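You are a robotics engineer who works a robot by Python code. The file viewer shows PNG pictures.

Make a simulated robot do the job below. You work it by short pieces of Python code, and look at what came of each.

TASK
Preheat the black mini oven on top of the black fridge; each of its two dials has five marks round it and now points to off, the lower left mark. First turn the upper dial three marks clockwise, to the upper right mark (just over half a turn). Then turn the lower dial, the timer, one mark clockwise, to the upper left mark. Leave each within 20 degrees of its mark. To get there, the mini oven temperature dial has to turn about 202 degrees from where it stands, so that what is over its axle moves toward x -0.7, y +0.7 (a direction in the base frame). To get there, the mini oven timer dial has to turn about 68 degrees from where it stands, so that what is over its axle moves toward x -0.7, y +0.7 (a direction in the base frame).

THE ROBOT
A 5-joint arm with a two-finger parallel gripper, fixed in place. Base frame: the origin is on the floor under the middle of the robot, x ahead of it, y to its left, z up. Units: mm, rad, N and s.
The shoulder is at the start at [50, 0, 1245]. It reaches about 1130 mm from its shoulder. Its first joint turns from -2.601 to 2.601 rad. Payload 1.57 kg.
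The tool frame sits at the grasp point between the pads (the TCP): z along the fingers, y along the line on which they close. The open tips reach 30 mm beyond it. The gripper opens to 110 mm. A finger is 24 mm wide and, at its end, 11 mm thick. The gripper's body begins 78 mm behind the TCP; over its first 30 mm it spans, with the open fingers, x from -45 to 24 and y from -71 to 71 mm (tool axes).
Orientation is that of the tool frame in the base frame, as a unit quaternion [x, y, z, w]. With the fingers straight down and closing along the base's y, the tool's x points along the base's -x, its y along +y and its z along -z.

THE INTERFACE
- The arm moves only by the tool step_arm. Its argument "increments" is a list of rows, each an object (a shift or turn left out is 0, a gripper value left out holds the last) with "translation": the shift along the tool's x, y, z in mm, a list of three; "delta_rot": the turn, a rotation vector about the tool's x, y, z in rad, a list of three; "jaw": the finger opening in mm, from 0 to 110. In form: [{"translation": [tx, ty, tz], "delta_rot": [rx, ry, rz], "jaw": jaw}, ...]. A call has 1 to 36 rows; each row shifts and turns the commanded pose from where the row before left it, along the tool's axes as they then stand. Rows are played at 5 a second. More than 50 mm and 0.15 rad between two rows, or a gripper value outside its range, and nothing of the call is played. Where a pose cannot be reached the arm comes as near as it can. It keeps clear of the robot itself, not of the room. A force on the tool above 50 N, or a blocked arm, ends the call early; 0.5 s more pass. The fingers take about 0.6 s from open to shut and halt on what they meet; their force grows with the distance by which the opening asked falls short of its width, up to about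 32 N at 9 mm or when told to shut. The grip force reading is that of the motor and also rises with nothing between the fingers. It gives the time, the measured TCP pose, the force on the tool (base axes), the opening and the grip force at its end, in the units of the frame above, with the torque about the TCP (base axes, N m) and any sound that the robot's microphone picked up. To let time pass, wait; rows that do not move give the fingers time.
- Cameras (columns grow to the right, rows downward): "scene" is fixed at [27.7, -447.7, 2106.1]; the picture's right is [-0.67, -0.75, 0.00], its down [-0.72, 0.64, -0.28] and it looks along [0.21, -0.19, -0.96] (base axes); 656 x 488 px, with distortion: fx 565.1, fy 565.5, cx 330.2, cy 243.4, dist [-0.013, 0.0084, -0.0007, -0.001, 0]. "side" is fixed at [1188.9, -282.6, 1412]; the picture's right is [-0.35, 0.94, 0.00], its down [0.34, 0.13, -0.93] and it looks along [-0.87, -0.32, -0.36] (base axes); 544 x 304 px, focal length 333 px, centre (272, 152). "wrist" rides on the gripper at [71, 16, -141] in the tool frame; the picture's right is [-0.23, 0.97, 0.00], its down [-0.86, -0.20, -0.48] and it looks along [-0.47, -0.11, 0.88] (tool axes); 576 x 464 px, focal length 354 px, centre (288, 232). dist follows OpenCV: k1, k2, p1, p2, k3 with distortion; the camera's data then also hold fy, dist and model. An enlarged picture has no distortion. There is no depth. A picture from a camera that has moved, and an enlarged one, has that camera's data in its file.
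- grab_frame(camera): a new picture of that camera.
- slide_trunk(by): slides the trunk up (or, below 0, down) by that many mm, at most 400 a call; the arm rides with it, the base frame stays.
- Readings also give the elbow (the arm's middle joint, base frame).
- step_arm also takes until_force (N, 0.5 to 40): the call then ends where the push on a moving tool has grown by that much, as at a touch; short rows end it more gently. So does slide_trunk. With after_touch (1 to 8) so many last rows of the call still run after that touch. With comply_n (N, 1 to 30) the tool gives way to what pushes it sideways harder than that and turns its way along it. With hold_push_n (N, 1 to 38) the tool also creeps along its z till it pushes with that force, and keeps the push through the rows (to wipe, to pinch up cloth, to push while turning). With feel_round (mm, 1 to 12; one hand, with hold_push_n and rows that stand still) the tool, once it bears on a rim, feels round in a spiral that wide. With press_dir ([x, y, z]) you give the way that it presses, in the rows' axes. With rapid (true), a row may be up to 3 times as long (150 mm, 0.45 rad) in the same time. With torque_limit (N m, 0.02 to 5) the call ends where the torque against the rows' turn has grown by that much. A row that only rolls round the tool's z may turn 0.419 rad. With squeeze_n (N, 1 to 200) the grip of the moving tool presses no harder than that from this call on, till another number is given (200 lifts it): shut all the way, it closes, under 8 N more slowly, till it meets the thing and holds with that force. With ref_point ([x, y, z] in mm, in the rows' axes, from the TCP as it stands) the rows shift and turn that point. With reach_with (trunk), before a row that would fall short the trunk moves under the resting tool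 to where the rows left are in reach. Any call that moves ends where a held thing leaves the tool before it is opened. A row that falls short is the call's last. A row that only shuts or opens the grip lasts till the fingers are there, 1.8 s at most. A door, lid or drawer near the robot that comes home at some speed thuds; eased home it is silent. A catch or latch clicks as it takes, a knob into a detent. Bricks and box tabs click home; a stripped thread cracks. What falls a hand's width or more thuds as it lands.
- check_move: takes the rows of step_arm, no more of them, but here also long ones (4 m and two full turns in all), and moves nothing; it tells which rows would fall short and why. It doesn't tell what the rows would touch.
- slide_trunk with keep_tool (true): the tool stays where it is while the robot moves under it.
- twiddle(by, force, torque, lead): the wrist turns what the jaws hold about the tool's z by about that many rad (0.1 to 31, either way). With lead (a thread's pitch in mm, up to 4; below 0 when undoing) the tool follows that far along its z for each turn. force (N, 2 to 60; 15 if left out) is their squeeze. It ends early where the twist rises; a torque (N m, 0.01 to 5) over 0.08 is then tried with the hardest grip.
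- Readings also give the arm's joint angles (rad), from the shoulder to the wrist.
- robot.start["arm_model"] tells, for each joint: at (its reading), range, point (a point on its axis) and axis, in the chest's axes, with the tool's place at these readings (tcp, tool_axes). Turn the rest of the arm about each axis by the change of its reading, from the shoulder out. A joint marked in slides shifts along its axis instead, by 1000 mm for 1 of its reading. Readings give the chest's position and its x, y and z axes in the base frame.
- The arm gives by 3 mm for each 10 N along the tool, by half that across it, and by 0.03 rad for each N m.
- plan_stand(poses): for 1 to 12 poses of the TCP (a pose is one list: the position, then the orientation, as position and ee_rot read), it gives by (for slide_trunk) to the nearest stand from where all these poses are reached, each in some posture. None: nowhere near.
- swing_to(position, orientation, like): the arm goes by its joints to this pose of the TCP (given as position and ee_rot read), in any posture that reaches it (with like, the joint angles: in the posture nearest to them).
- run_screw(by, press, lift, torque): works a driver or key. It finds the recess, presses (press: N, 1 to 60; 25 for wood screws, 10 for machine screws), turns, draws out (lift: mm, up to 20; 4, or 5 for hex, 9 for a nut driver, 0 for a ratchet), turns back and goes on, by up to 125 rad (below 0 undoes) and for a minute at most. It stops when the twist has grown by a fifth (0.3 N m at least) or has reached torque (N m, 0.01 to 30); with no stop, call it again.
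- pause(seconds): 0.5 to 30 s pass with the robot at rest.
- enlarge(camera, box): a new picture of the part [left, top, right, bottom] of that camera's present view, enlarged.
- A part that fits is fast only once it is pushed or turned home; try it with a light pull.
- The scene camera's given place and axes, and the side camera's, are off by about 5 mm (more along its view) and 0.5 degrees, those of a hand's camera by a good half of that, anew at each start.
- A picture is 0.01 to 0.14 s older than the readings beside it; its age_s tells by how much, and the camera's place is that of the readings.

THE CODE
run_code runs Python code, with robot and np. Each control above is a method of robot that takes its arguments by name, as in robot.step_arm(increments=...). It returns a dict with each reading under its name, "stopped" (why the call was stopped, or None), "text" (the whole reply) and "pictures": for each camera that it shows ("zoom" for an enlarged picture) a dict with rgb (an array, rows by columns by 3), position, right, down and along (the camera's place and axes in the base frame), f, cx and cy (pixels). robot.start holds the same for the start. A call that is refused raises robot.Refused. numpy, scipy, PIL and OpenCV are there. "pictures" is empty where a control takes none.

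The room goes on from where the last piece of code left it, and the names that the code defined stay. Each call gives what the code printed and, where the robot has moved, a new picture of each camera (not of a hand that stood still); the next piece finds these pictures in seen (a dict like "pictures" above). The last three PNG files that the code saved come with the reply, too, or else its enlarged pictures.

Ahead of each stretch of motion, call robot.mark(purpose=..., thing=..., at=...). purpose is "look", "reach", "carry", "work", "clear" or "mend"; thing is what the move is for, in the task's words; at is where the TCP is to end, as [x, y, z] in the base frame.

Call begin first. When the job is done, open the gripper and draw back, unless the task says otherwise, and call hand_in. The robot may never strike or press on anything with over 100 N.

Request:
begin()

```text
The code runs in /workdir/runs/start0.
clock: 0.0
position: [727.9, -366.9, 1006.1]
ee_rot: [-0.001, 1.0, 0.0, 0.0]
contact_force: [1.0, -0.6, -0.5]
torque: [-0.01, -0.01, -0.07]
finger_gap: 110.1
gripper_force: 0.1
joint angles: [0.494, 0.0, 0.0, 0.251, 0.0, -1.571, -0.494]
elbow: [640.6, -318.1, 1243.3]
trunk travel left (down, up): [-740.0, 230.0]
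chest position: [-0.5, 0.3, 1244.1]
chest axes: [[1.0, 0.0, -0.0001], [0.0, 1.0, 0.0], [0.0001, 0.0, 1.0]]
at 0 s; pictures: scene, wrist, side
```

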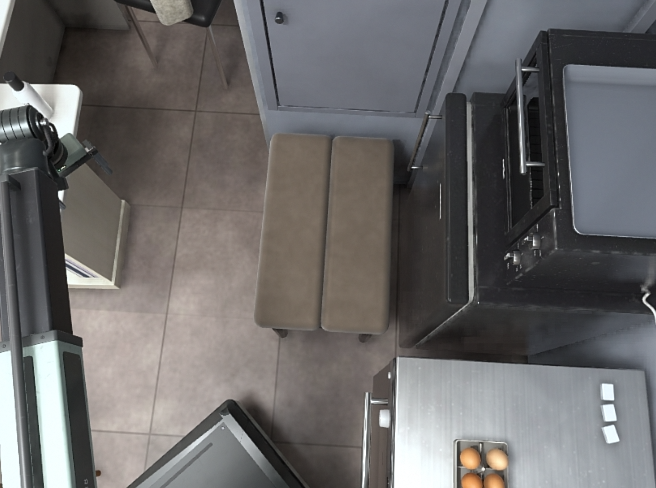

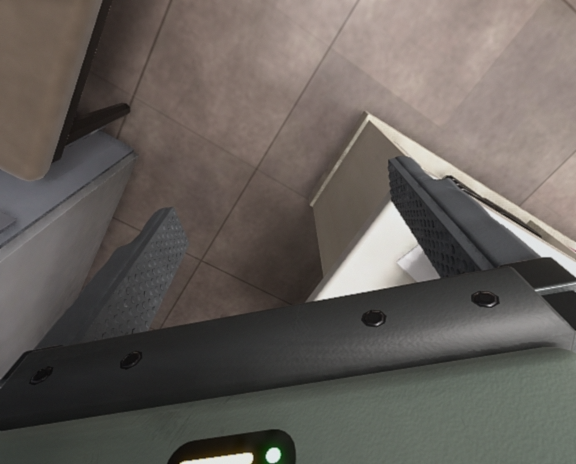

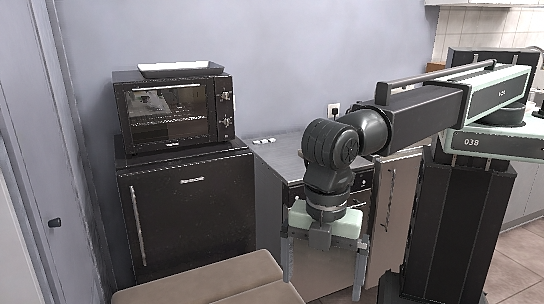

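```python
import json
print(robot.start['arm_model'])
print(robot.start.keys())
for k,v in robot.start['pictures'].items():
    print(k,{a:b for a,b in v.items() if a!='rgb'})
a=robot.enlarge(camera='scene',box=[480,205,570,285])
b=robot.enlarge(camera='side',box=[190,75,270,145])
c=robot.enlarge(camera='side',box=[100,50,280,170])
for r in (a,b,c):
    v=r['pictures']['zoom'];print(v['rgb'].shape,{a:b for a,b in v.items() if a!='rgb'})
```

```text
{'at': [0.4948, 0.00017, 0.0, 0.25115, 0.0, -1.5708, -0.49463], 'range': [[-2.56563, 2.56563], [0.0, 0.0], [0.0, 0.0], [0.0, 0.38397], [-2.86234, 2.86234], [-2.00713, 2.00713], [-3.00197, 3.00197]], 'point': [[49.9, 0.0, -109.8], [49.9, 0.0, 0.2], [401.9, -189.9, 0.2], [640.5, -318.7, 0.2], [640.5, -318.7, 0.2], [728.5, -366.1, 0.2], [728.5, -366.1, -64.8]], 'axis': [[0.0001, 0.0, -1.0], [0.0, 0.0, 0.0], [0.0, 0.0, 0.0], [0.8801, -0.4748, 0.0001], [0.8801, -0.4748, 0.0001], [-0.4748, -0.8801, 0.0], [0.0001, -0.0001, -1.0]], 'slides': [False, False, False, True, False, False, False], 'tcp': [728.6, -366.2, -237.8], 'tool_axes': [[-1.0, 0.0001, -0.0001], [0.0001, 1.0, -0.0001], [0.0001, -0.0001, -1.0]]}
dict_keys(['stopped', 'text', 'clock', 'position', 'ee_rot', 'contact_force', 'torque', 'finger_gap', 'gripper_force', 'joint angles', 'elbow', 'trunk travel left (down, up)', 'chest position', 'chest axes', 'pictures', 'arm_model'])
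scene {'position': array([  27.7, -447.7, 2106.1]), 'right': array([-0.6659, -0.7461,  0.    ]), 'down': array([-0.7159,  0.6389, -0.2816]), 'along': array([ 0.2101, -0.1875, -0.9595]), 'f': 565.1, 'cx': 330.2, 'cy': 243.4, 'fy': 565.5, 'dist': array([-0.013 ,  0.0084, -0.0007, -0.001 ,  0.    ]), 'model': 'radial', 'age_s': 0.042}
wrist {'position': array([ 658. , -349.7, 1147.3]), 'right': array([ 2.293e-01,  9.733e-01, -5.000e-04]), 'down': array([ 0.8552, -0.2013,  0.4777]), 'along': array([ 0.4649, -0.11  , -0.8785]), 'f': 353.9, 'cx': 288.0, 'cy': 232.0, 'age_s': 0.048}
side {'position': array([1188.9, -282.6, 1412. ]), 'right': array([-0.3482,  0.9374,  0.    ]), 'down': array([ 0.34  ,  0.1263, -0.9319]), 'along': array([-0.8736, -0.3245, -0.3627]), 'f': 333.4, 'cx': 272.0, 'cy': 152.0, 'age_s': 0.102}
(489, 656, 3) {'position': array([  27.7, -447.7, 2106.1]), 'right': array([-0.6659, -0.7461,  0.    ]), 'down': array([-0.7159,  0.6389, -0.2816]), 'along': array([ 0.2101, -0.1875, -0.9595]), 'f': 3444.6, 'cx': -862.9, 'cy': 233.9, 'age_s': 0.042}
(304, 544, 3) {'position': array([1188.9, -282.6, 1412. ]), 'right': array([-0.3482,  0.9374,  0.    ]), 'down': array([ 0.34  ,  0.1263, -0.9319]), 'along': array([-0.8736, -0.3245, -0.3627]), 'f': 1447.9, 'cx': 454.4, 'cy': 334.4, 'age_s': 0.102}
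(304, 544, 3) {'position': array([1188.9, -282.6, 1412. ]), 'right': array([-0.3482,  0.9374,  0.    ]), 'down': array([ 0.34  ,  0.1263, -0.9319]), 'along': array([-0.8736, -0.3245, -0.3627]), 'f': 844.6, 'cx': 479.7, 'cy': 258.4, 'age_s': 0.102}
at 0 s; pictures: 002_zoom.png, 003_zoom.png, 004_zoom.png
```

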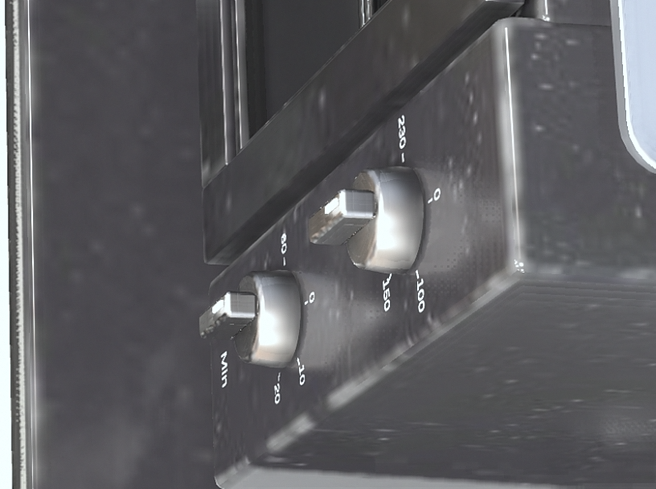

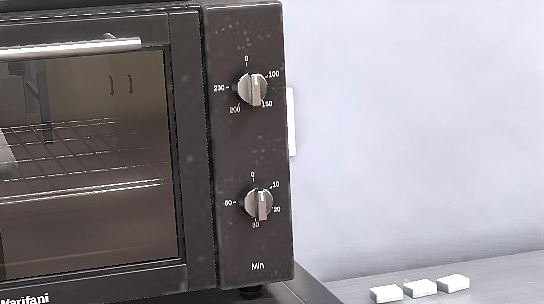

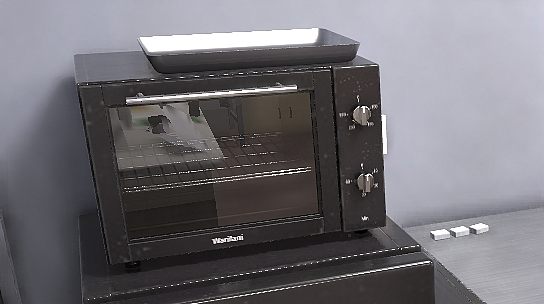

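```python
from PIL import Image
import cv2
Z={}
def zoom(cam,box,name,sc=1):
    r=robot.enlarge(camera=cam,box=box); v=r['pictures']['zoom']; Z[name]=v
    im=Image.fromarray(v['rgb']); im=im.resize((im.width*sc,im.height*sc),Image.BICUBIC); im.save(name+'.png')
    print(name,v['rgb'].shape,v['f'],v['cx'],v['cy'])
    return v
Z['sc0']=a['pictures']['zoom'];Z['sd0']=b['pictures']['zoom'];Z['sd1']=c['pictures']['zoom']
zoom('side',[208,84,244,106],'sdU',2)
zoom('side',[208,110,244,132],'sdL',2)
zoom('scene',[500,222,555,275],'scD',2)
```

```text
sdU (304, 544, 3) 4606.9 907.6 939.6
sdL (304, 544, 3) 4606.9 907.6 580.4
scD (489, 656, 3) 5201.2 -1492.9 196.8
at 0 s; pictures: sdU.png, sdL.png, scD.png
```

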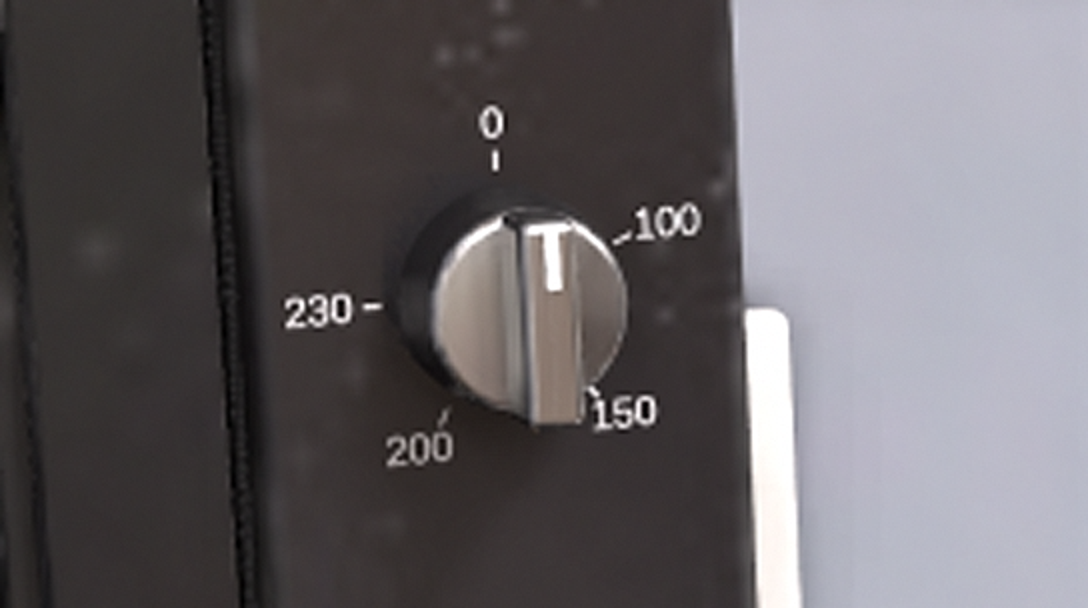

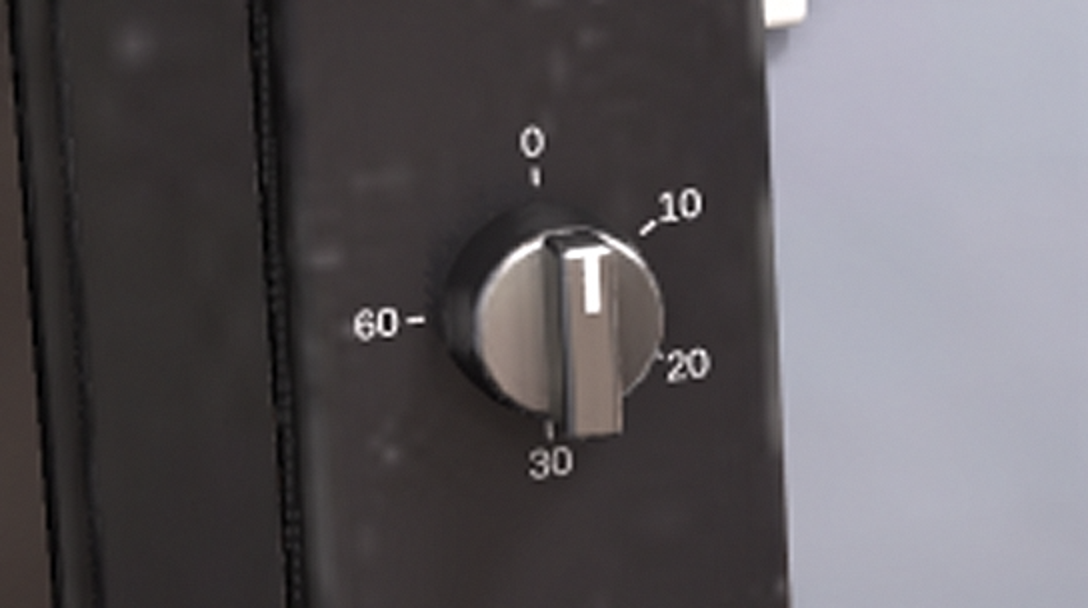

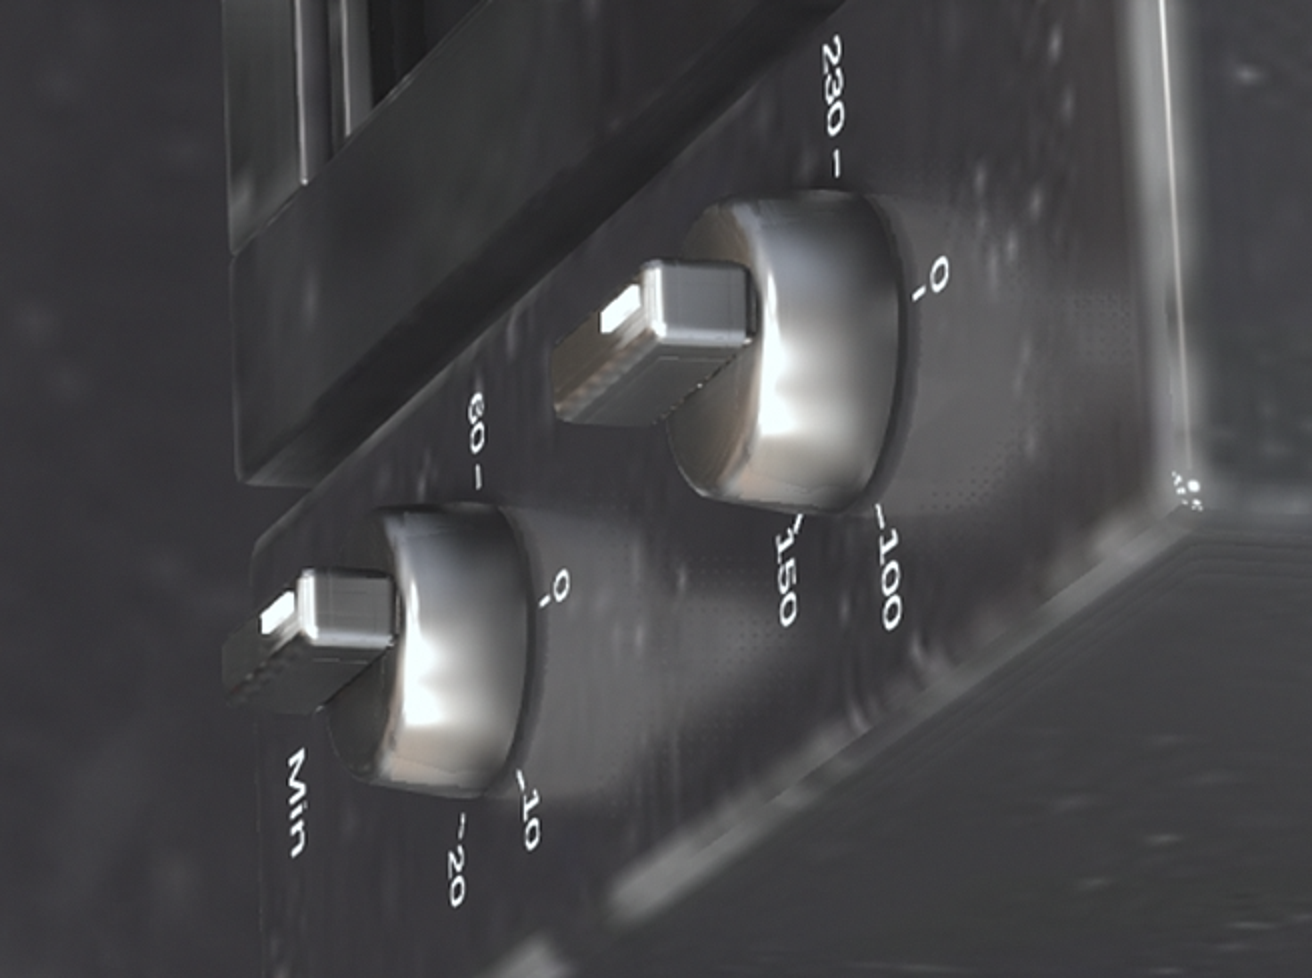

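```python
np.set_printoptions(precision=3,suppress=True)
def ray(v,u,w,sc=1):
    u=(u+0.5)/sc-0.5;w=(w+0.5)/sc-0.5
    d=np.array(v['along'])+np.array(v['right'])*(u-v['cx'])/v['f']+np.array(v['down'])*(w-v['cy'])/v.get('fy',v['f'])
    return np.array(v['position'],float),d/np.linalg.norm(d)
def tri(*rs):
    A=np.zeros((3,3));b=np.zeros(3)
    for p,d in rs:
        M=np.eye(3)-np.outer(d,d);A+=M;b+=M@p
    x=np.linalg.solve(A,b)
    return x,[round(float(np.linalg.norm(np.cross(x-p,d))),2) for p,d in rs]
def proj(v,x):
    q=np.array(x)-v['position'];z=q@v['along']
    return np.array([v['cx']+v['f']*(q@v['right'])/z,v['cy']+v.get('fy',v['f'])*(q@v['down'])/z])
pts={'U0':('sdU',(495,160),(919,293)),'U230':('sdU',(372,306),(837,163)),'U100':('sdU',(622,238),(880,517)),'Up':('sdU',(553,262),(620,309)),
'Ubarbot':('sdU',(557,424),(555,378)),'Ubartop':('sdU',(547,228),(650,298)),
'L0':('sdL',(535,177),(545,600)),'L60':('sdL',(416,320),(479,477)),'L10':('sdL',(648,227),(521,781)),'Lp':('sdL',(592,285),(277,611)),
'Lbarbot':('sdL',(594,433),(224,675)),'Lbartop':('sdL',(587,250),(304,606))}
P={}
for k,(n,p1,p2) in pts.items():
    P[k],e=tri(ray(Z[n],*p1,2),ray(Z['scD'],*p2,2));print(k,P[k],e)
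zoom('scene',[400,10,656,330],'scO',2)
zoom('side',[100,50,280,170],'sdO',2)
```

```text
U0 [  -2.746 -924.264 1156.462] [6.13, 6.13]
U230 [  10.986 -938.1   1136.658] [6.24, 6.24]
U100 [ -15.966 -911.06  1143.615] [6.14, 6.14]
Up [  14.941 -906.333 1146.256] [5.9, 5.9]
Ubarbot [  13.98  -907.496 1122.485] [5.9, 5.9]
Ubartop [  13.923 -907.364 1150.81 ] [6.1, 6.1]
L0 [  -3.2   -924.097 1046.267] [6.16, 6.16]
L60 [  10.404 -937.931 1026.258] [6.29, 6.29]
L10 [ -15.421 -911.872 1036.585] [6.21, 6.21]
Lp [  14.594 -906.097 1036.155] [5.92, 5.92]
Lbarbot [  13.335 -907.028 1012.725] [6.52, 6.52]
Lbartop [  13.259 -906.98  1040.94 ] [6.27, 6.27]
scO (489, 656, 3) 859.6 151.1 356.2
sdO (304, 544, 3) 844.6 479.7 258.4
at 0 s; pictures: scO.png, sdO.png
```

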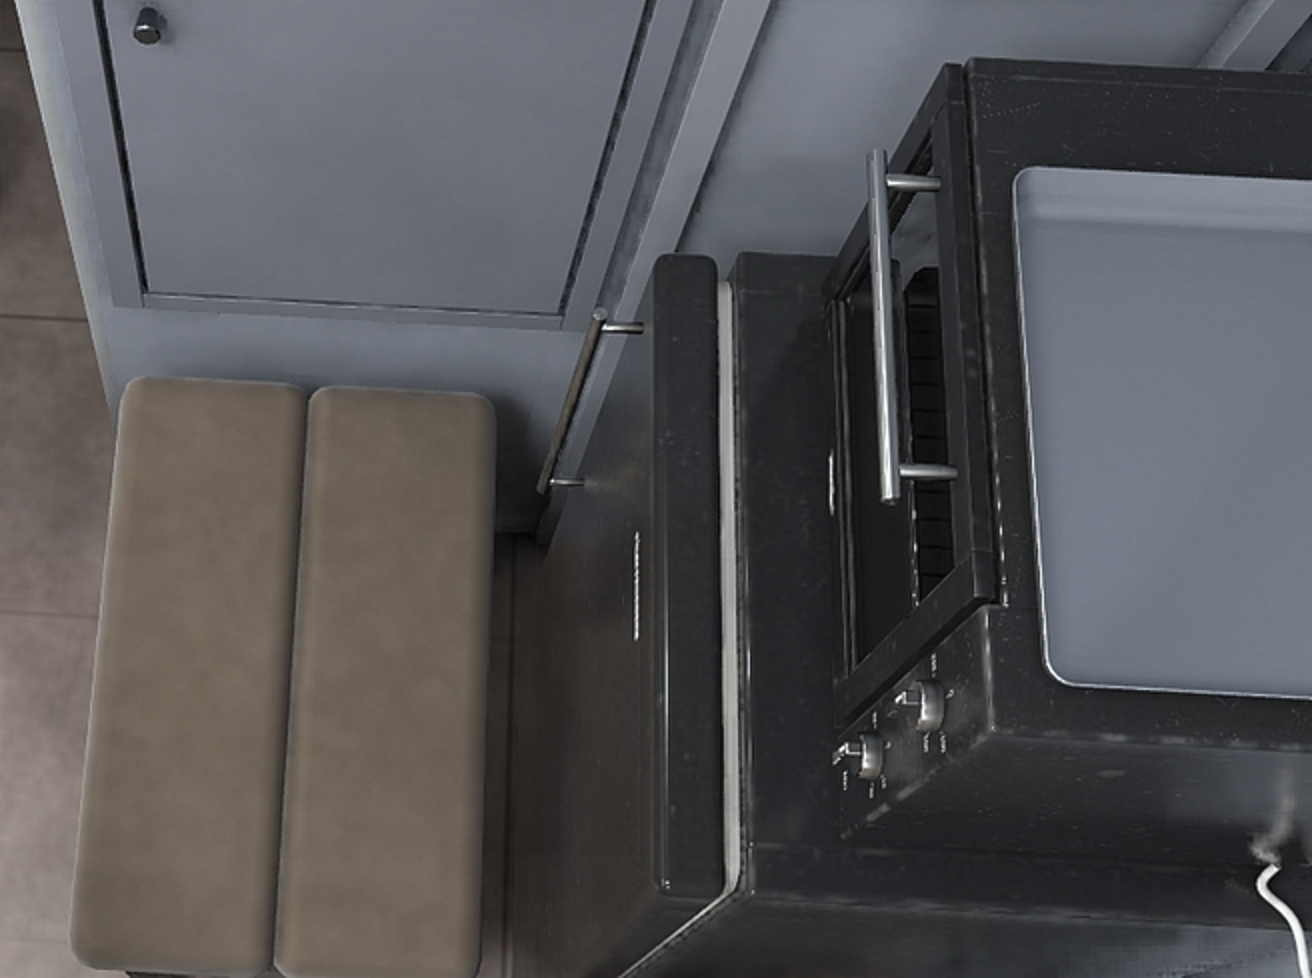

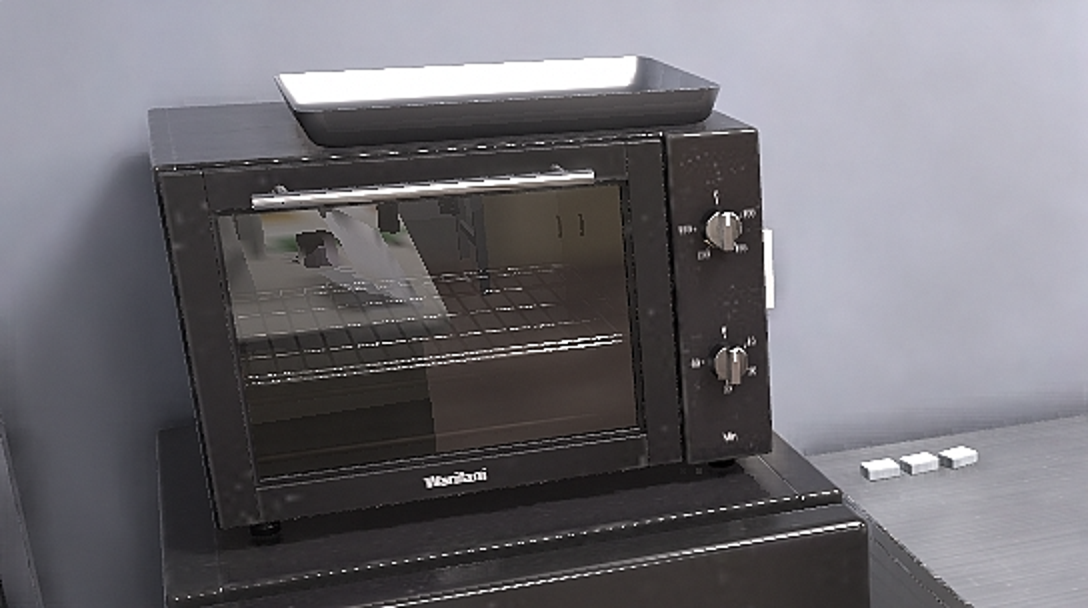

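```python
from scipy.spatial.transform import Rotation as Rot, Slerp
Q={}
for k,(p1,p2) in {'hL':((877,152),(254,203)),'hR':((890,500),(594,175)),'tL':((968,60),(155,167)),'tR':((994,729),(757,129)),'bR':((843,836),(772,453)),'fdR':((665,888),(864,523)),'fR':((752,846),(838,494))}.items():
    Q[k],e=tri(ray(Z['scO'],*p1,2),ray(Z['sdO'],*p2,2));print(k,Q[k],e)
for a_,b_ in (('hL','hR'),('tL','tR')):
    d=Q[b_]-Q[a_];print(d,np.degrees(np.arctan2(d[1],d[0])))
def atz(r,z): p,d=r;return p+d*(z-p[2])/d[2]
for p1,p2,z in (((877,152),(890,500),1190),((968,60),(994,729),1212),((661,420),(667,880),935)):
    d=atz(ray(Z['scO'],*p2,2),z)-atz(ray(Z['scO'],*p1,2),z);print(d,np.degrees(np.arctan2(d[1],d[0])))
n=np.array([1,1,0])/2**.5
def Rtool(n,roll=0):
    z=-n;x=np.array([0,0,1.]);y=np.cross(z,x)
    return Rot.from_matrix(np.c_[x,y,z])*Rot.from_rotvec([0,0,roll])
U=np.array([-3,-924.2,1136.5]);L=U-[0,0,110]
print(robot.plan_stand(poses=[list(U+n*d)+list(Rtool(n,r).as_quat()) for d,r in ((110,0),(47,0),(47,1.7),(47,3.53))])['text'])
print(robot.plan_stand(poses=[list(L+n*d)+list(Rtool(n,r).as_quat()) for d,r in ((110,0),(47,0),(47,1.2))])['text'])
zoom('side',[260,190,400,304],'sdG',2)
```

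```text
hL [  266.006 -1137.938  1187.896] [6.78, 6.78]
hR [ 100.963 -970.144 1191.41 ] [6.24, 6.24]
tL [  269.639 -1215.202  1207.33 ] [8.48, 8.48]
tR [ -30.272 -901.397 1211.175] [5.58, 5.58]
bR [ -30.68  -900.758  940.246] [5.26, 5.26]
fdR [  25.594 -791.303  912.122] [5.74, 5.74]
fR [   2.002 -839.38   926.833] [8.45, 8.45]
[-165.043  167.793    3.513] 134.52660423977773
[-299.912  313.805    3.845] 133.70315017637589
[-162.965  164.54     0.   ] 134.7244283142088
[-295.029  306.414    0.   ] 133.91556980761698
[-249.027  244.093    0.   ] 135.57329885873034
by: None
by: None
sdG (304, 544, 3) 889.1 117.3 -101.3
at 0 s; pictures: scene, wrist, side, sdG.png
```

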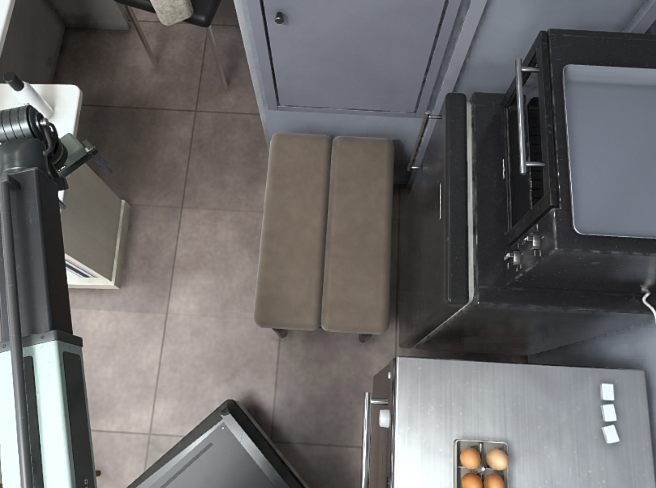

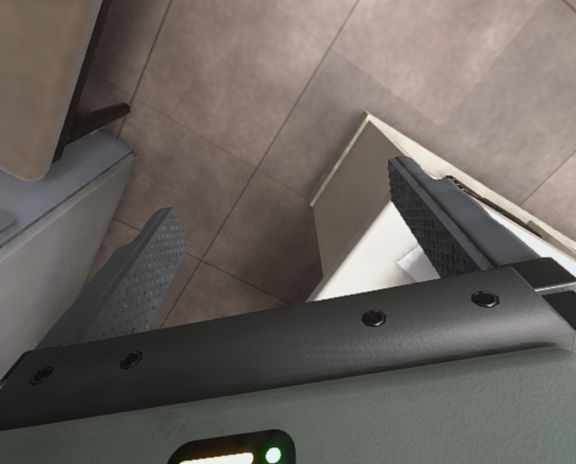

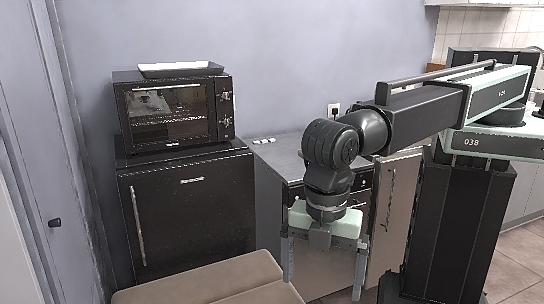

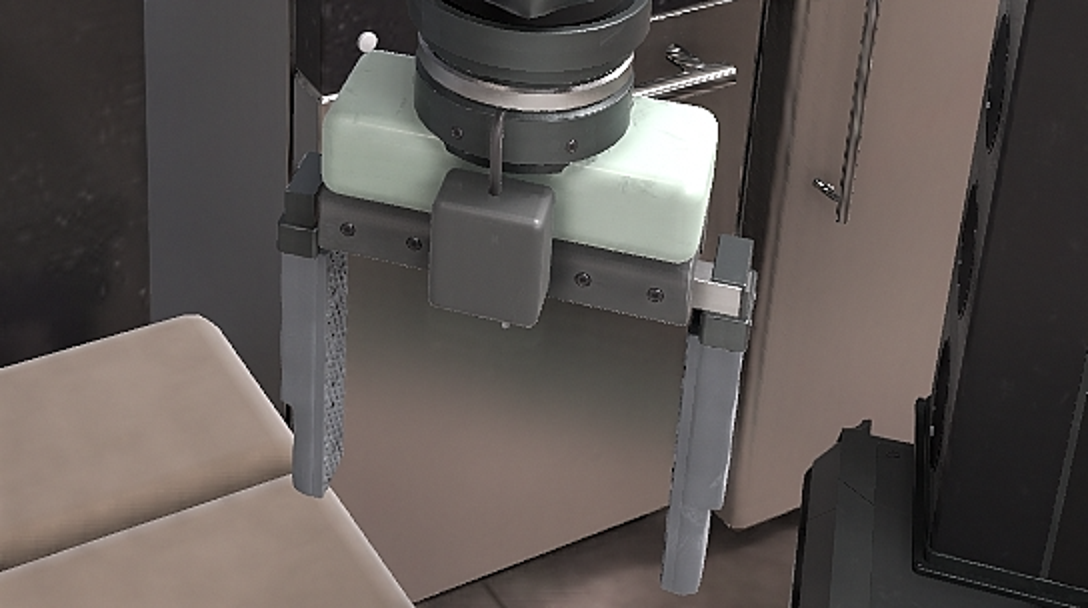

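```python
am=robot.start['arm_model']
def fk(q,cz):
    p=np.array(am['tcp'],float);R=Rot.from_matrix(np.array(am['tool_axes']).T)
    for i in range(6,-1,-1):
        ax=np.array(am['axis'][i],float)
        if np.linalg.norm(ax)<.5: continue
        ax/=np.linalg.norm(ax);dq=q[i]-am['at'][i]
        if am['slides'][i]: p=p+ax*1000*dq
        else:
            r=Rot.from_rotvec(ax*dq);o=np.array(am['point'][i]);p=o+r.apply(p-o);R=r*R
    return p+np.array([-0.5,0.3,cz]),R
from scipy.optimize import least_squares
def ik(p,R,x0):
    def f(x):
        pp,RR=fk([x[0],0,0,x[1],x[2],x[3],x[4]],x[5]*1000)
        return np.r_[pp-p,300*(RR*R.inv()).as_rotvec()]
    s=least_squares(f,x0);return s.x,s.cost
def fkx(x): return fk([x[0],0,0,x[1],x[2],x[3],x[4]],x[5]*1000)
th=np.radians(44.6);n=np.array([np.cos(th),np.sin(th),0])
x0=np.array([0.494,0.251,0,-1.571,-0.494,1.2441])
for d in (110,47):
    print(ik(U+n*d,Rtool(n),[1.3,.2,-1.57,-1,-1.57,1.136]))
xg,_=ik(U+n*100,Rtool(n),[1.3,.2,-1.57,-1,-1.57,1.136])
def rows_from(poses,jaws=None):
    rows=[]
    for i in range(1,len(poses)):
        (p0,R0),(p1,R1)=poses[i-1],poses[i]
        r={'translation':[float(t) for t in R0.inv().apply(p1-p0)],'delta_rot':[float(t) for t in (R0.inv()*R1).as_rotvec()]}
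        if jaws is not None and jaws[i] is not None: r['jaw']=float(jaws[i])
        rows.append(r)
    return rows
for dz in (0,1):
    xe=xg.copy()
    if dz==0: xe[5]=x0[5]
    poses=[fkx(x0+(xe-x0)*s) for s in np.linspace(0,1,25)]
    rows=rows_from(poses)
    print(max(np.linalg.norm(r['translation']) for r in rows),max(np.linalg.norm(r['delta_rot']) for r in rows))
    print(robot.check_move(increments=rows)['text'])
for p,R in poses[::3]: print(p,(p-U)@n)
```

```text
(array([ 1.291,  0.188, -1.571, -1.072, -1.571,  1.136]), np.float64(8.63053828024872e-26))
(array([ 1.366,  0.22 , -1.571, -0.997, -1.571,  1.136]), np.float64(4.051426906653415e-26))
41.67533085372837 0.09581673284671564
every row is in reach
41.85111517541335 0.09581673284671564
would fall short: row 1, 2, 3, 4, 5, 6, 7, 8, 9, 10, 11, 12, 13, 14, 15, 16, 17, 18, 19, 20, 21, 22, 23, 24 (row 1: the arm can't take that pose from this posture; short by 21.0 mm and 0.035 rad; no clear posture reaches the last pose from here; with reach_with the robot looks for a place from which the rows are in reach)
[ 728.219 -365.263 1006.3  ] 913.1058732817069
[ 668.389 -474.735  997.891] 793.6396176605687
[ 595.035 -573.587  999.285] 672.0002270456887
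[ 511.422 -658.831 1009.637] 552.6115930288048
[ 421.327 -728.558 1027.598] 439.50238055734036
[ 328.653 -782.046 1051.405] 335.9591936222663
[ 237.036 -819.72  1078.989] 244.27300876104144
[ 149.503 -842.991 1108.111] 165.60718548342916
[  68.203 -853.985 1136.5  ] 99.99999999999991
at 0 s; pictures: scene, wrist, side
```

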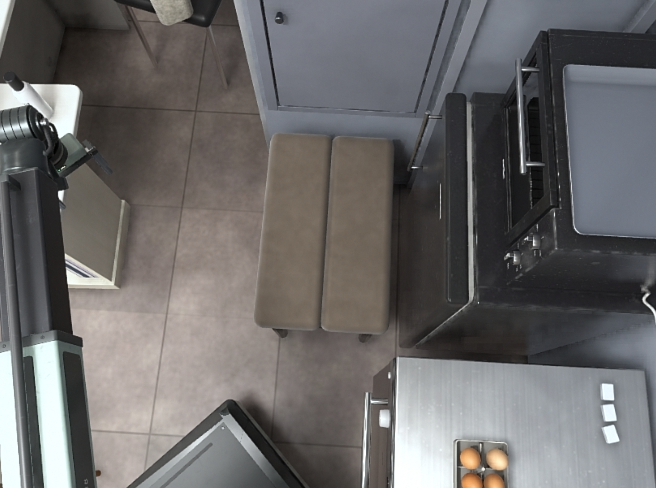

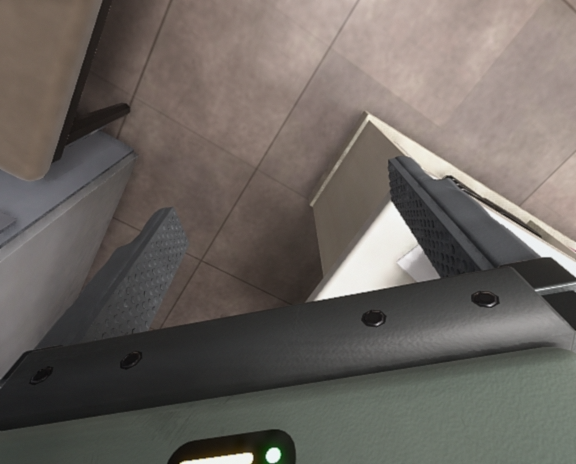

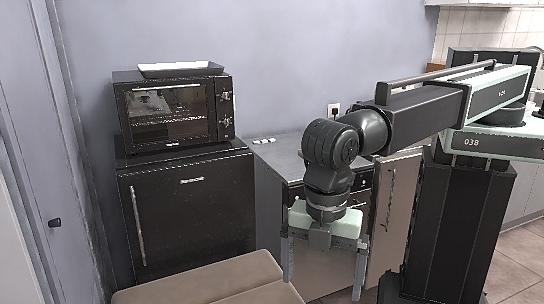

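```python
def pose(r): return np.array(r['position'],float),Rot.from_quat(r['ee_rot'])
xe=xg.copy();xe[5]=x0[5]
t=np.linspace(0,1,29);s=0.55*t+0.45*(3*t**2-2*t**3)
poses=[fkx(x0+(xe-x0)*k) for k in s];poses[0]=pose(robot.start)
jaws=[None]*len(poses);jaws[10]=32
rows=rows_from(poses,jaws)
print(max(np.linalg.norm(r['translation']) for r in rows),max(np.linalg.norm(r['delta_rot']) for r in rows))
ck=robot.check_move(increments=rows)['text'];print(ck)
if 'every row' in ck:
    robot.mark(purpose='reach',thing='upper dial (temperature) of the mini oven',at=[float(v) for v in U+n*100])
    r=robot.step_arm(increments=rows);print(r['text'])
    if not r['stopped']:
        r=robot.slide_trunk(by=float(U[2]-r['position'][2]));print(r['text'])
```

```text
41.18360950116904 0.08533908326329205
every row is in reach
clock: 6.1
position: [67.1, -852.3, 1244.4]
ee_rot: [-0.268, 0.655, -0.266, -0.654]
contact_force: [0.2, -0.1, 0.2]
torque: [0.04, 0.01, -0.03]
finger_gap: 31.8
gripper_force: 0.0
joint angles: [1.304, 0.0, 0.0, 0.192, -1.569, -1.065, -1.573]
elbow: [211.2, -589.5, 1244.7]
joints allow a turn about the tool's z of: [4.538, -1.396]
trunk travel left (down, up): [-740.0, 230.0]
chest position: [-0.6, 0.2, 1244.3]
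chest axes: [[1.0, 0.0, 0.0], [0.0, 1.0, 0.0], [0.0, 0.0, 1.0]]
clock: 7.9
position: [67.6, -851.3, 1136.1]
ee_rot: [0.267, -0.654, 0.267, 0.655]
contact_force: [-0.8, -0.1, 0.0]
torque: [0.01, 0.01, 0.01]
finger_gap: 31.8
gripper_force: 0.0
joint angles: [1.304, 0.0, 0.0, 0.19, -1.571, -1.066, -1.571]
elbow: [213.2, -588.1, 1136.1]
trunk travel left (down, up): [-632.0, 338.0]
chest position: [0.8, 1.6, 1136.1]
chest axes: [[1.0, 0.0, 0.0], [0.0, 1.0, 0.0], [0.0, 0.0, 1.0]]
at 8 s; pictures: scene, wrist, side
```

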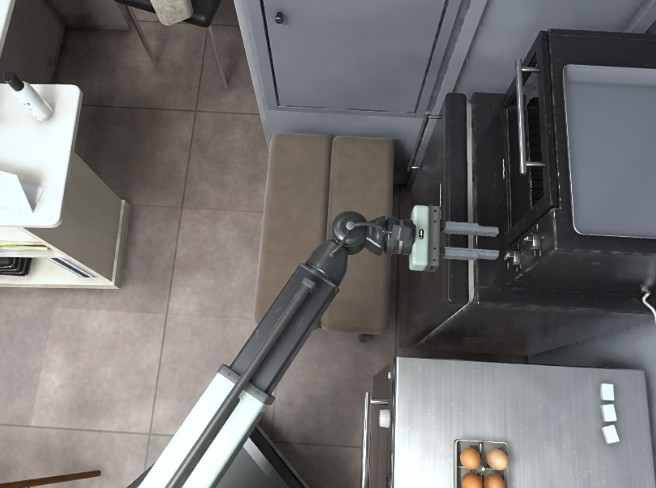

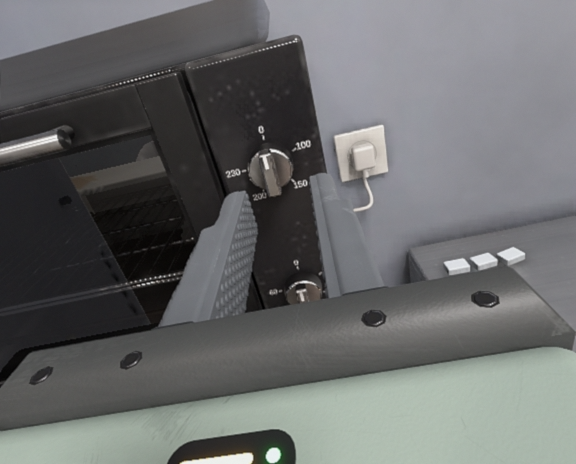

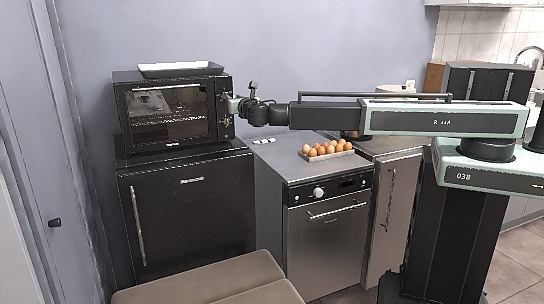

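```python
r1=r;W1=seen['wrist']
zoom('scene',[470,215,555,275],'sc2',2)
zoom('side',[208,86,250,118],'sd2',2)
zoom('wrist',[210,115,340,220],'w2',2)
print({a:b for a,b in Z['w2'].items() if a!='rgb'})
```

```text
sc2 (489, 656, 3) 4337.1 -1074.9 231.5
sd2 (304, 544, 3) 3167.3 680.5 627.0
w2 (464, 576, 3) 1563.8 345.4 517.0
{'position': array([ 157.7, -742. , 1207. ]), 'right': array([-0.679,  0.698, -0.227]), 'down': array([ 0.482,  0.191, -0.855]), 'along': array([-0.553, -0.69 , -0.466]), 'f': 1563.8, 'cx': 345.4, 'cy': 517.0, 'age_s': 0.057}
at 8 s; pictures: sc2.png, sd2.png, w2.png
```

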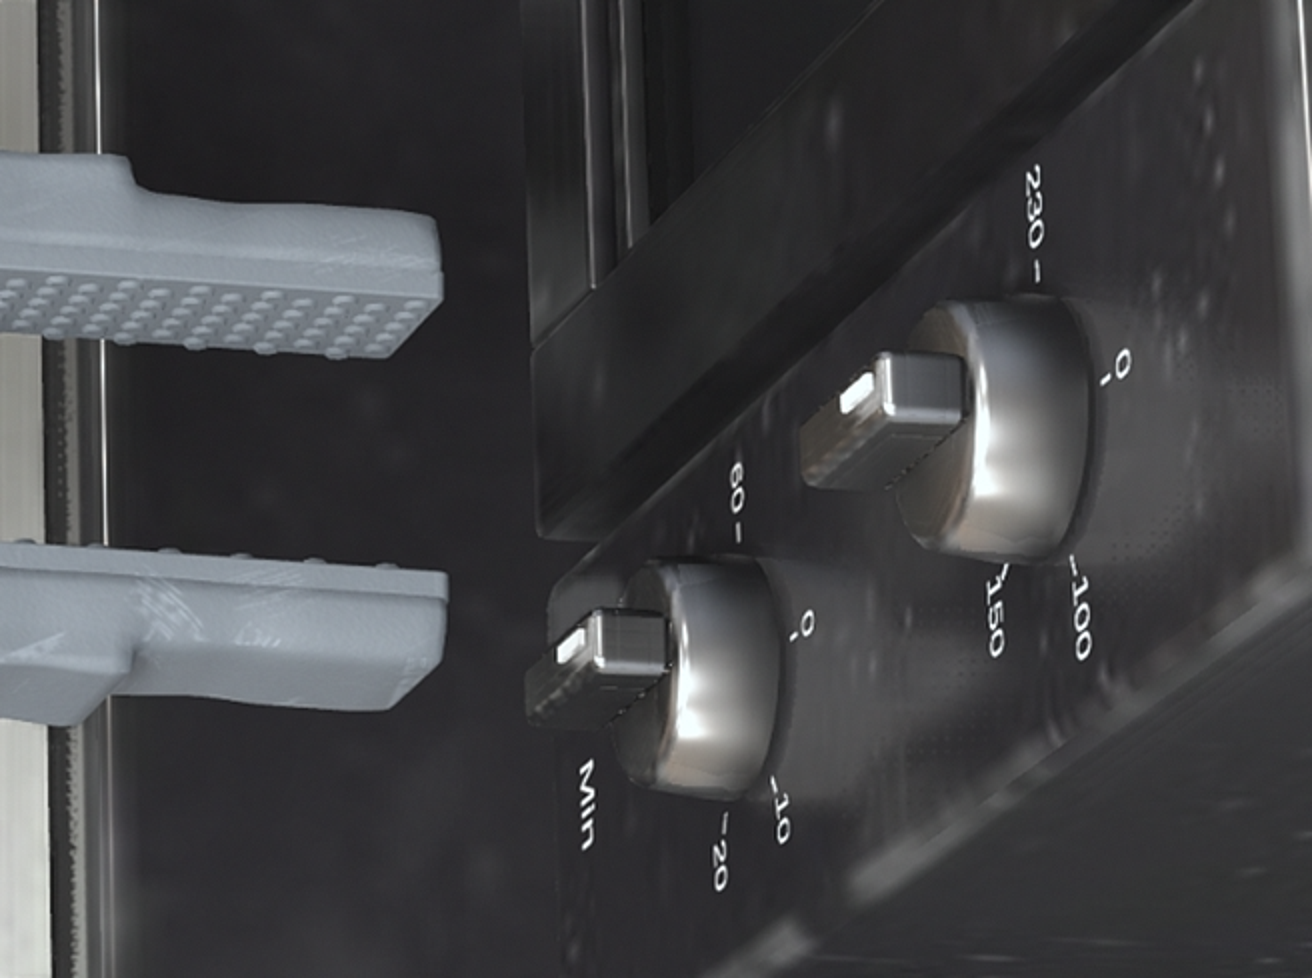

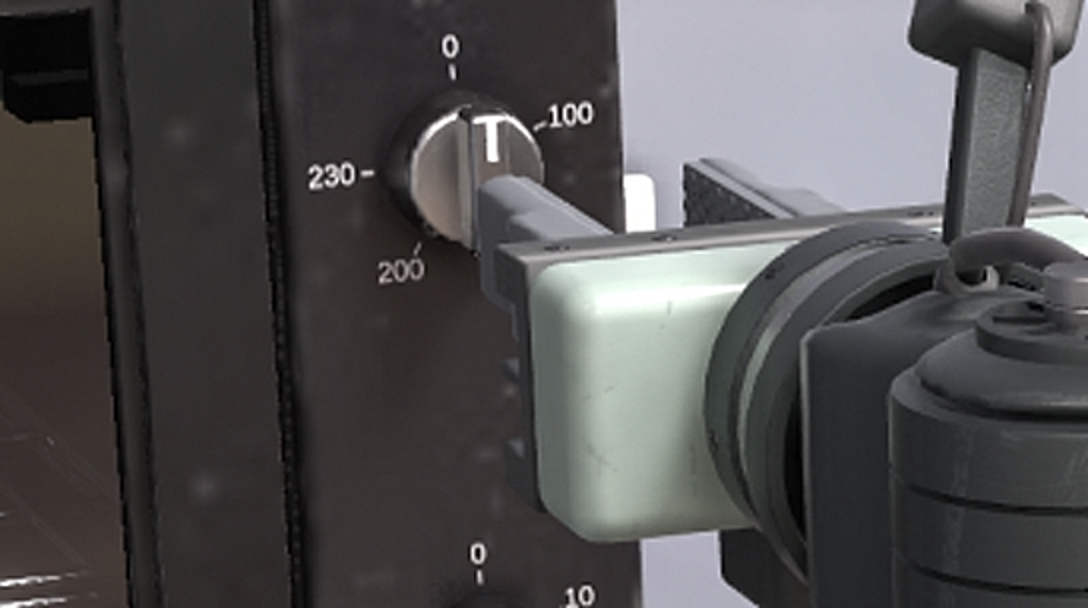

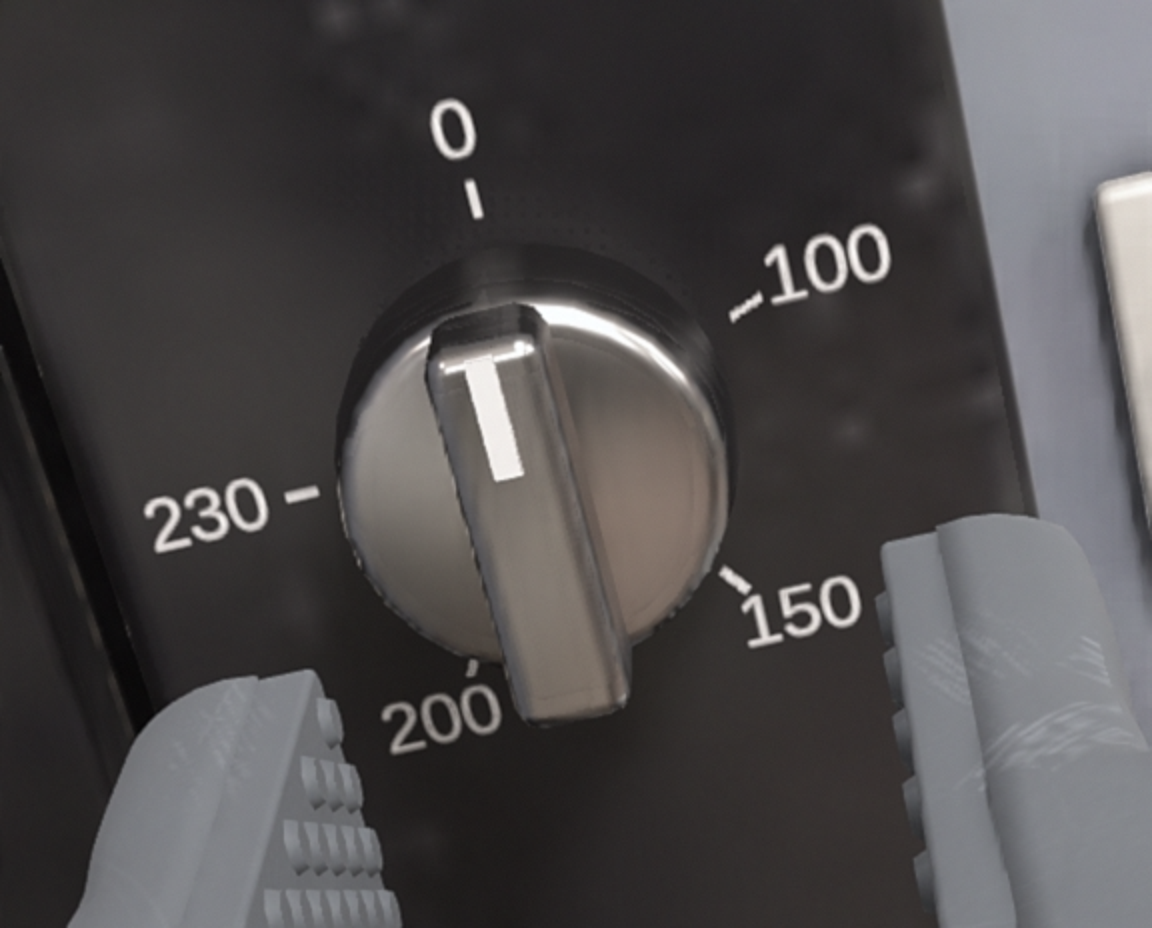

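```python
p1,R1=pose(r1)
obs={'fL':((314,671),(443,298),(522,176)),'fR':((883,544),(447,573),(685,162)),
't0':((474,199),(1105,379),(453,72)),'t230':((302,494),(1037,271),(367,173)),'t100':((746,307),(1073,566),(540,126)),'ptr':((494,419),(856,392),(492,142))}
for combo in ((0,1),(1,2),(0,1,2)):
    print(combo)
    for k,o in obs.items():
        rs=[ray(Z[nm],*px,2) for nm,px in zip(('w2','sc2','sd2'),o)]
        x,e=tri(*[rs[i] for i in combo]);print('  ',k,R1.inv().apply(x-p1),e)
def onplane(rr,p,nn): o,d=rr;return o+d*((p-o)@nn)/(d@nn)
zt=R1.apply([0,0,1])
print('finger corners by wrist at z=30')
for px in ((314,671),(883,544)): print(R1.inv().apply(onplane(ray(Z['w2'],*px,2),p1+30*zt,zt)-p1))
for zz in (98,101,104):
    print(zz)
    T=np.array([R1.inv().apply(onplane(ray(Z['w2'],*px,2),p1+zz*zt,zt)-p1) for px in ((474,199),(746,307),(735,580),(302,494))])
    s_=least_squares(lambda c:np.hypot(T[:,0]-c[0],T[:,1]-c[1])-c[2],[0,0,20]);print('ticks',s_.x,np.degrees(np.arctan2(T[:,1]-s_.x[1],T[:,0]-s_.x[0])))
    B=np.array([R1.inv().apply(onplane(ray(Z['w2'],*px,2),p1+(zz-24.5)*zt,zt)-p1) for px in ((427,366),(538,339),(630,703),(523,725))]);print('bar',B.mean(0),B[:,:2].tolist())
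```

```text
(0, 1)
   fL [  8.206 -13.429  26.29 ] [7.48, 7.48]
   fR [ 6.873 19.524 28.106] [7.47, 7.47]
   t0 [ 15.286  -6.45  100.593] [7.55, 7.55]
   t230 [ -3.867 -25.673  99.733] [7.63, 7.63]
   t100 [  1.736  12.017 101.764] [7.67, 7.67]
   ptr [ 5.567 -6.109 75.288] [7.53, 7.53]
(1, 2)
   fL [ 12.604 -10.394  27.963] [6.36, 6.36]
   fR [13.016 23.487 27.584] [5.82, 5.82]
   t0 [ 20.27   -3.002 101.201] [6.2, 6.2]
   t230 [  0.277 -22.655 101.209] [6.44, 6.44]
   t100 [  7.312  15.648 101.5  ] [6.23, 6.23]
   ptr [10.098 -2.671 76.072] [6.04, 6.04]
(0, 1, 2)
   fL [ 11.747 -14.083  26.082] [6.51, 9.19, 4.84]
   fR [11.41  19.449 26.909] [7.09, 8.85, 4.47]
   t0 [ 18.963  -6.859 100.157] [6.84, 9.09, 4.76]
   t230 [ -0.488 -26.348  99.509] [6.63, 9.32, 4.81]
   t100 [  5.822  11.697 100.906] [7.03, 9.2, 4.74]
   ptr [ 9.116 -6.499 74.777] [6.77, 9.0, 4.42]
finger corners by wrist at z=30
[  8.758 -21.502  30.   ]
[ 8.79  12.445 30.   ]
98
ticks [ -1.399 -13.334  19.414] [ -0.142  70.028 139.974 -89.914]
bar [ -0.888 -12.791  73.5  ] [[13.009033767225576, -16.66975715733098], [13.093747922825578, -8.639583476702812], [-14.88062845553157, -8.863081057592089], [-14.772348096161299, -16.990058911076773]]
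101
ticks [ -2.31  -13.692  19.658] [ -0.142  70.028 139.974 -89.914]
bar [ -1.895 -13.182  76.5  ] [[12.19595723749431, -17.11496745011863], [12.281857586785653, -8.972352805024528], [-16.084224623277713, -9.198979867858986], [-15.974428088974497, -17.43975416764519]]
104
ticks [ -3.221 -14.05   19.902] [ -0.142  70.028 139.974 -89.914]
bar [ -2.903 -13.572  79.5  ] [[11.382880707763043, -17.560177742906184], [11.469967250745729, -9.30512213334615], [-17.287820791023858, -9.534878678125992], [-17.176508081787695, -17.88944942421363]]
at 8 s; pictures: none, as the robot has not moved
```

```python
def cam_adj(v,e):
    Rm=np.c_[v['right'],v['down'],v['along']];Rn=Rm@Rot.from_rotvec(e[3:]).as_matrix()
    w=dict(v);w['position']=v['position']+Rm@e[:3];w['right'],w['down'],w['along']=Rn.T;return w
def px2(p,sc=2): return (np.array(p)+.5)/sc-.5
p0,R0=pose(robot.start);W0=robot.start['pictures']['wrist']
def resid(x,show=False):
    ew,es,ed=x[:6],x[6:12],x[12:18]
    C=x[18:21];yaw,rt,h,g,hb,rp,dl,bl,bw=x[21:30]
    nn=np.array([np.cos(yaw),np.sin(yaw),0]);rg=np.array([-nn[1],nn[0],0]);up=np.array([0,0,1.])
    def tk(a,c=C): a=np.radians(a);return c+rt*(up*np.cos(a)+rg*np.sin(a))
    CL=C-up*dl
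    fL=p1+R1.apply([h,-15.9-g,30]);fR=p1+R1.apply([h,15.9+g,30]);fLb=p1+R1.apply([-h,-15.9-g,30])
    X={'fL':fL,'fR':fR,'t0':tk(0),'t230':tk(270),'t100':tk(70),'ptr':C+nn*hb+up*rp}
    res=[]
    for k,o in obs.items():
        for nm,e,px,sg in zip(('w2','sc2','sd2'),(ew,es,ed),o,(1,1,1.5)):
            res+=list((proj(cam_adj(Z[nm],e),X[k])-px2(px))/sg)
    res+=list(proj(cam_adj(Z['sc2'],es),fLb)-px2((390,357)))
    res+=list(proj(cam_adj(Z['w2'],ew),tk(140))-px2((735,580)))
    for (a_,b_),px in zip(((1,-1),(1,1),(-1,1),(-1,-1)),((427,366),(538,339),(630,703),(523,725))):
        res+=list((proj(cam_adj(Z['w2'],ew),C+nn*(hb-.7)+up*a_*bl+rg*b_*bw)-px2(px))/3)
    for X_,a_,b_ in ((tk(0,CL),(535,177),(545,600)),(tk(270,CL),(416,320),(479,477)),(CL+nn*hb+up*rp,(592,285),(277,611))):
        res+=list(proj(cam_adj(Z['sdL'],ed),X_)-px2(a_));res+=list(proj(cam_adj(Z['scD'],es),X_)-px2(b_))
    res+=list((proj(cam_adj(W0,ew),p0+R0.apply([h,-55-g,30]))-[173,208])/1.5)
    res+=list((proj(cam_adj(W0,ew),p0+R0.apply([h,55+g,30]))-[391,158])/1.5)
    if show: print(np.round(res,1))
    res+=list(ew[:3]/3)+list(ew[3:]/.005)+list(es[:3]/[5,5,9])+list(es[3:]/.009)+list(ed[:3]/[5,5,9])+list(ed[3:]/.009)
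    res+=[(yaw-np.radians(44.6))/.012,(h-11)/2,g/1]
    return np.array(res)
xi=np.r_[np.zeros(18),U,th,19.7,11,0.5,25,9.5,110,14,4]
s_=least_squares(resid,xi,x_scale='jac');resid(s_.x,True)
cov=np.linalg.inv(s_.jac.T@s_.jac)
print(s_.x[:18]);print(s_.x[18:],np.degrees(s_.x[21]));print(np.sqrt(np.diag(cov))[18:])
print('dial in tool',R1.inv().apply(s_.x[18:21]-p1), 'tool z',zt)
print('bar in tool',R1.inv().apply(s_.x[18:21]+20*np.array([np.cos(s_.x[21]),np.sin(s_.x[21]),0])-p1))
# bar height from the scene view
cs=cam_adj(Z['sc2'],s_.x[6:12]);nn=np.array([np.cos(s_.x[21]),np.sin(s_.x[21]),0])
for px in ((880,385),(966,390),(1092,400)): print((atz(ray(cs,*px,2),s_.x[20]+14.5)-s_.x[18:21])@nn)
zoom('wrist',[262,250,337,310],'w2L',2)
```

```text
[ 0.3 -0.1  0.   0.2  0.9  0.6  0.7  0.1  0.3 -0.1 -0.5  0.4  0.5 -0.4
  0.1  0.5 -0.1  0.  -0.1  0.3  0.1  0.   0.3  0.   0.1 -0.7 -0.2 -0.9
 -0.  -0.1  0.   0.3  0.1  0.4 -0.2 -0.5 -0.4 -0.5 -0.1 -0.4 -0.7  0.8
 -0.6  0.9 -0.2  0.6  0.   0.9  0.4  0.2 -0.2  0.4  0.1  0.1 -0.1 -0.6
 -0.6 -0.5  0.2  0.5 -1.7 -1.1 -3.7 -0.1]
[ 3.746 -2.829  1.527  0.003 -0.    -0.     2.253 -3.53  -3.627  0.007
  0.001 -0.003 -0.478  1.083  7.69  -0.001 -0.002  0.004]
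[   0.065 -930.662 1135.641    0.785   19.636   11.21     0.806   25.332
    9.715  109.865   14.127    4.088] 44.984082841416694
[0.365 0.42  0.519 0.005 0.123 0.364 0.125 0.245 0.188 0.678 0.243 0.221]
dial in tool [ -0.59   -9.477 103.775] tool z [-0.715 -0.699  0.001]
bar in tool [-0.564 -9.268 83.776]
24.153143790902522
14.213168244424395
-0.3290153520374105
w2L (464, 576, 3) 2717.7 199.7 -136.6
at 8 s; pictures: w2L.png
```

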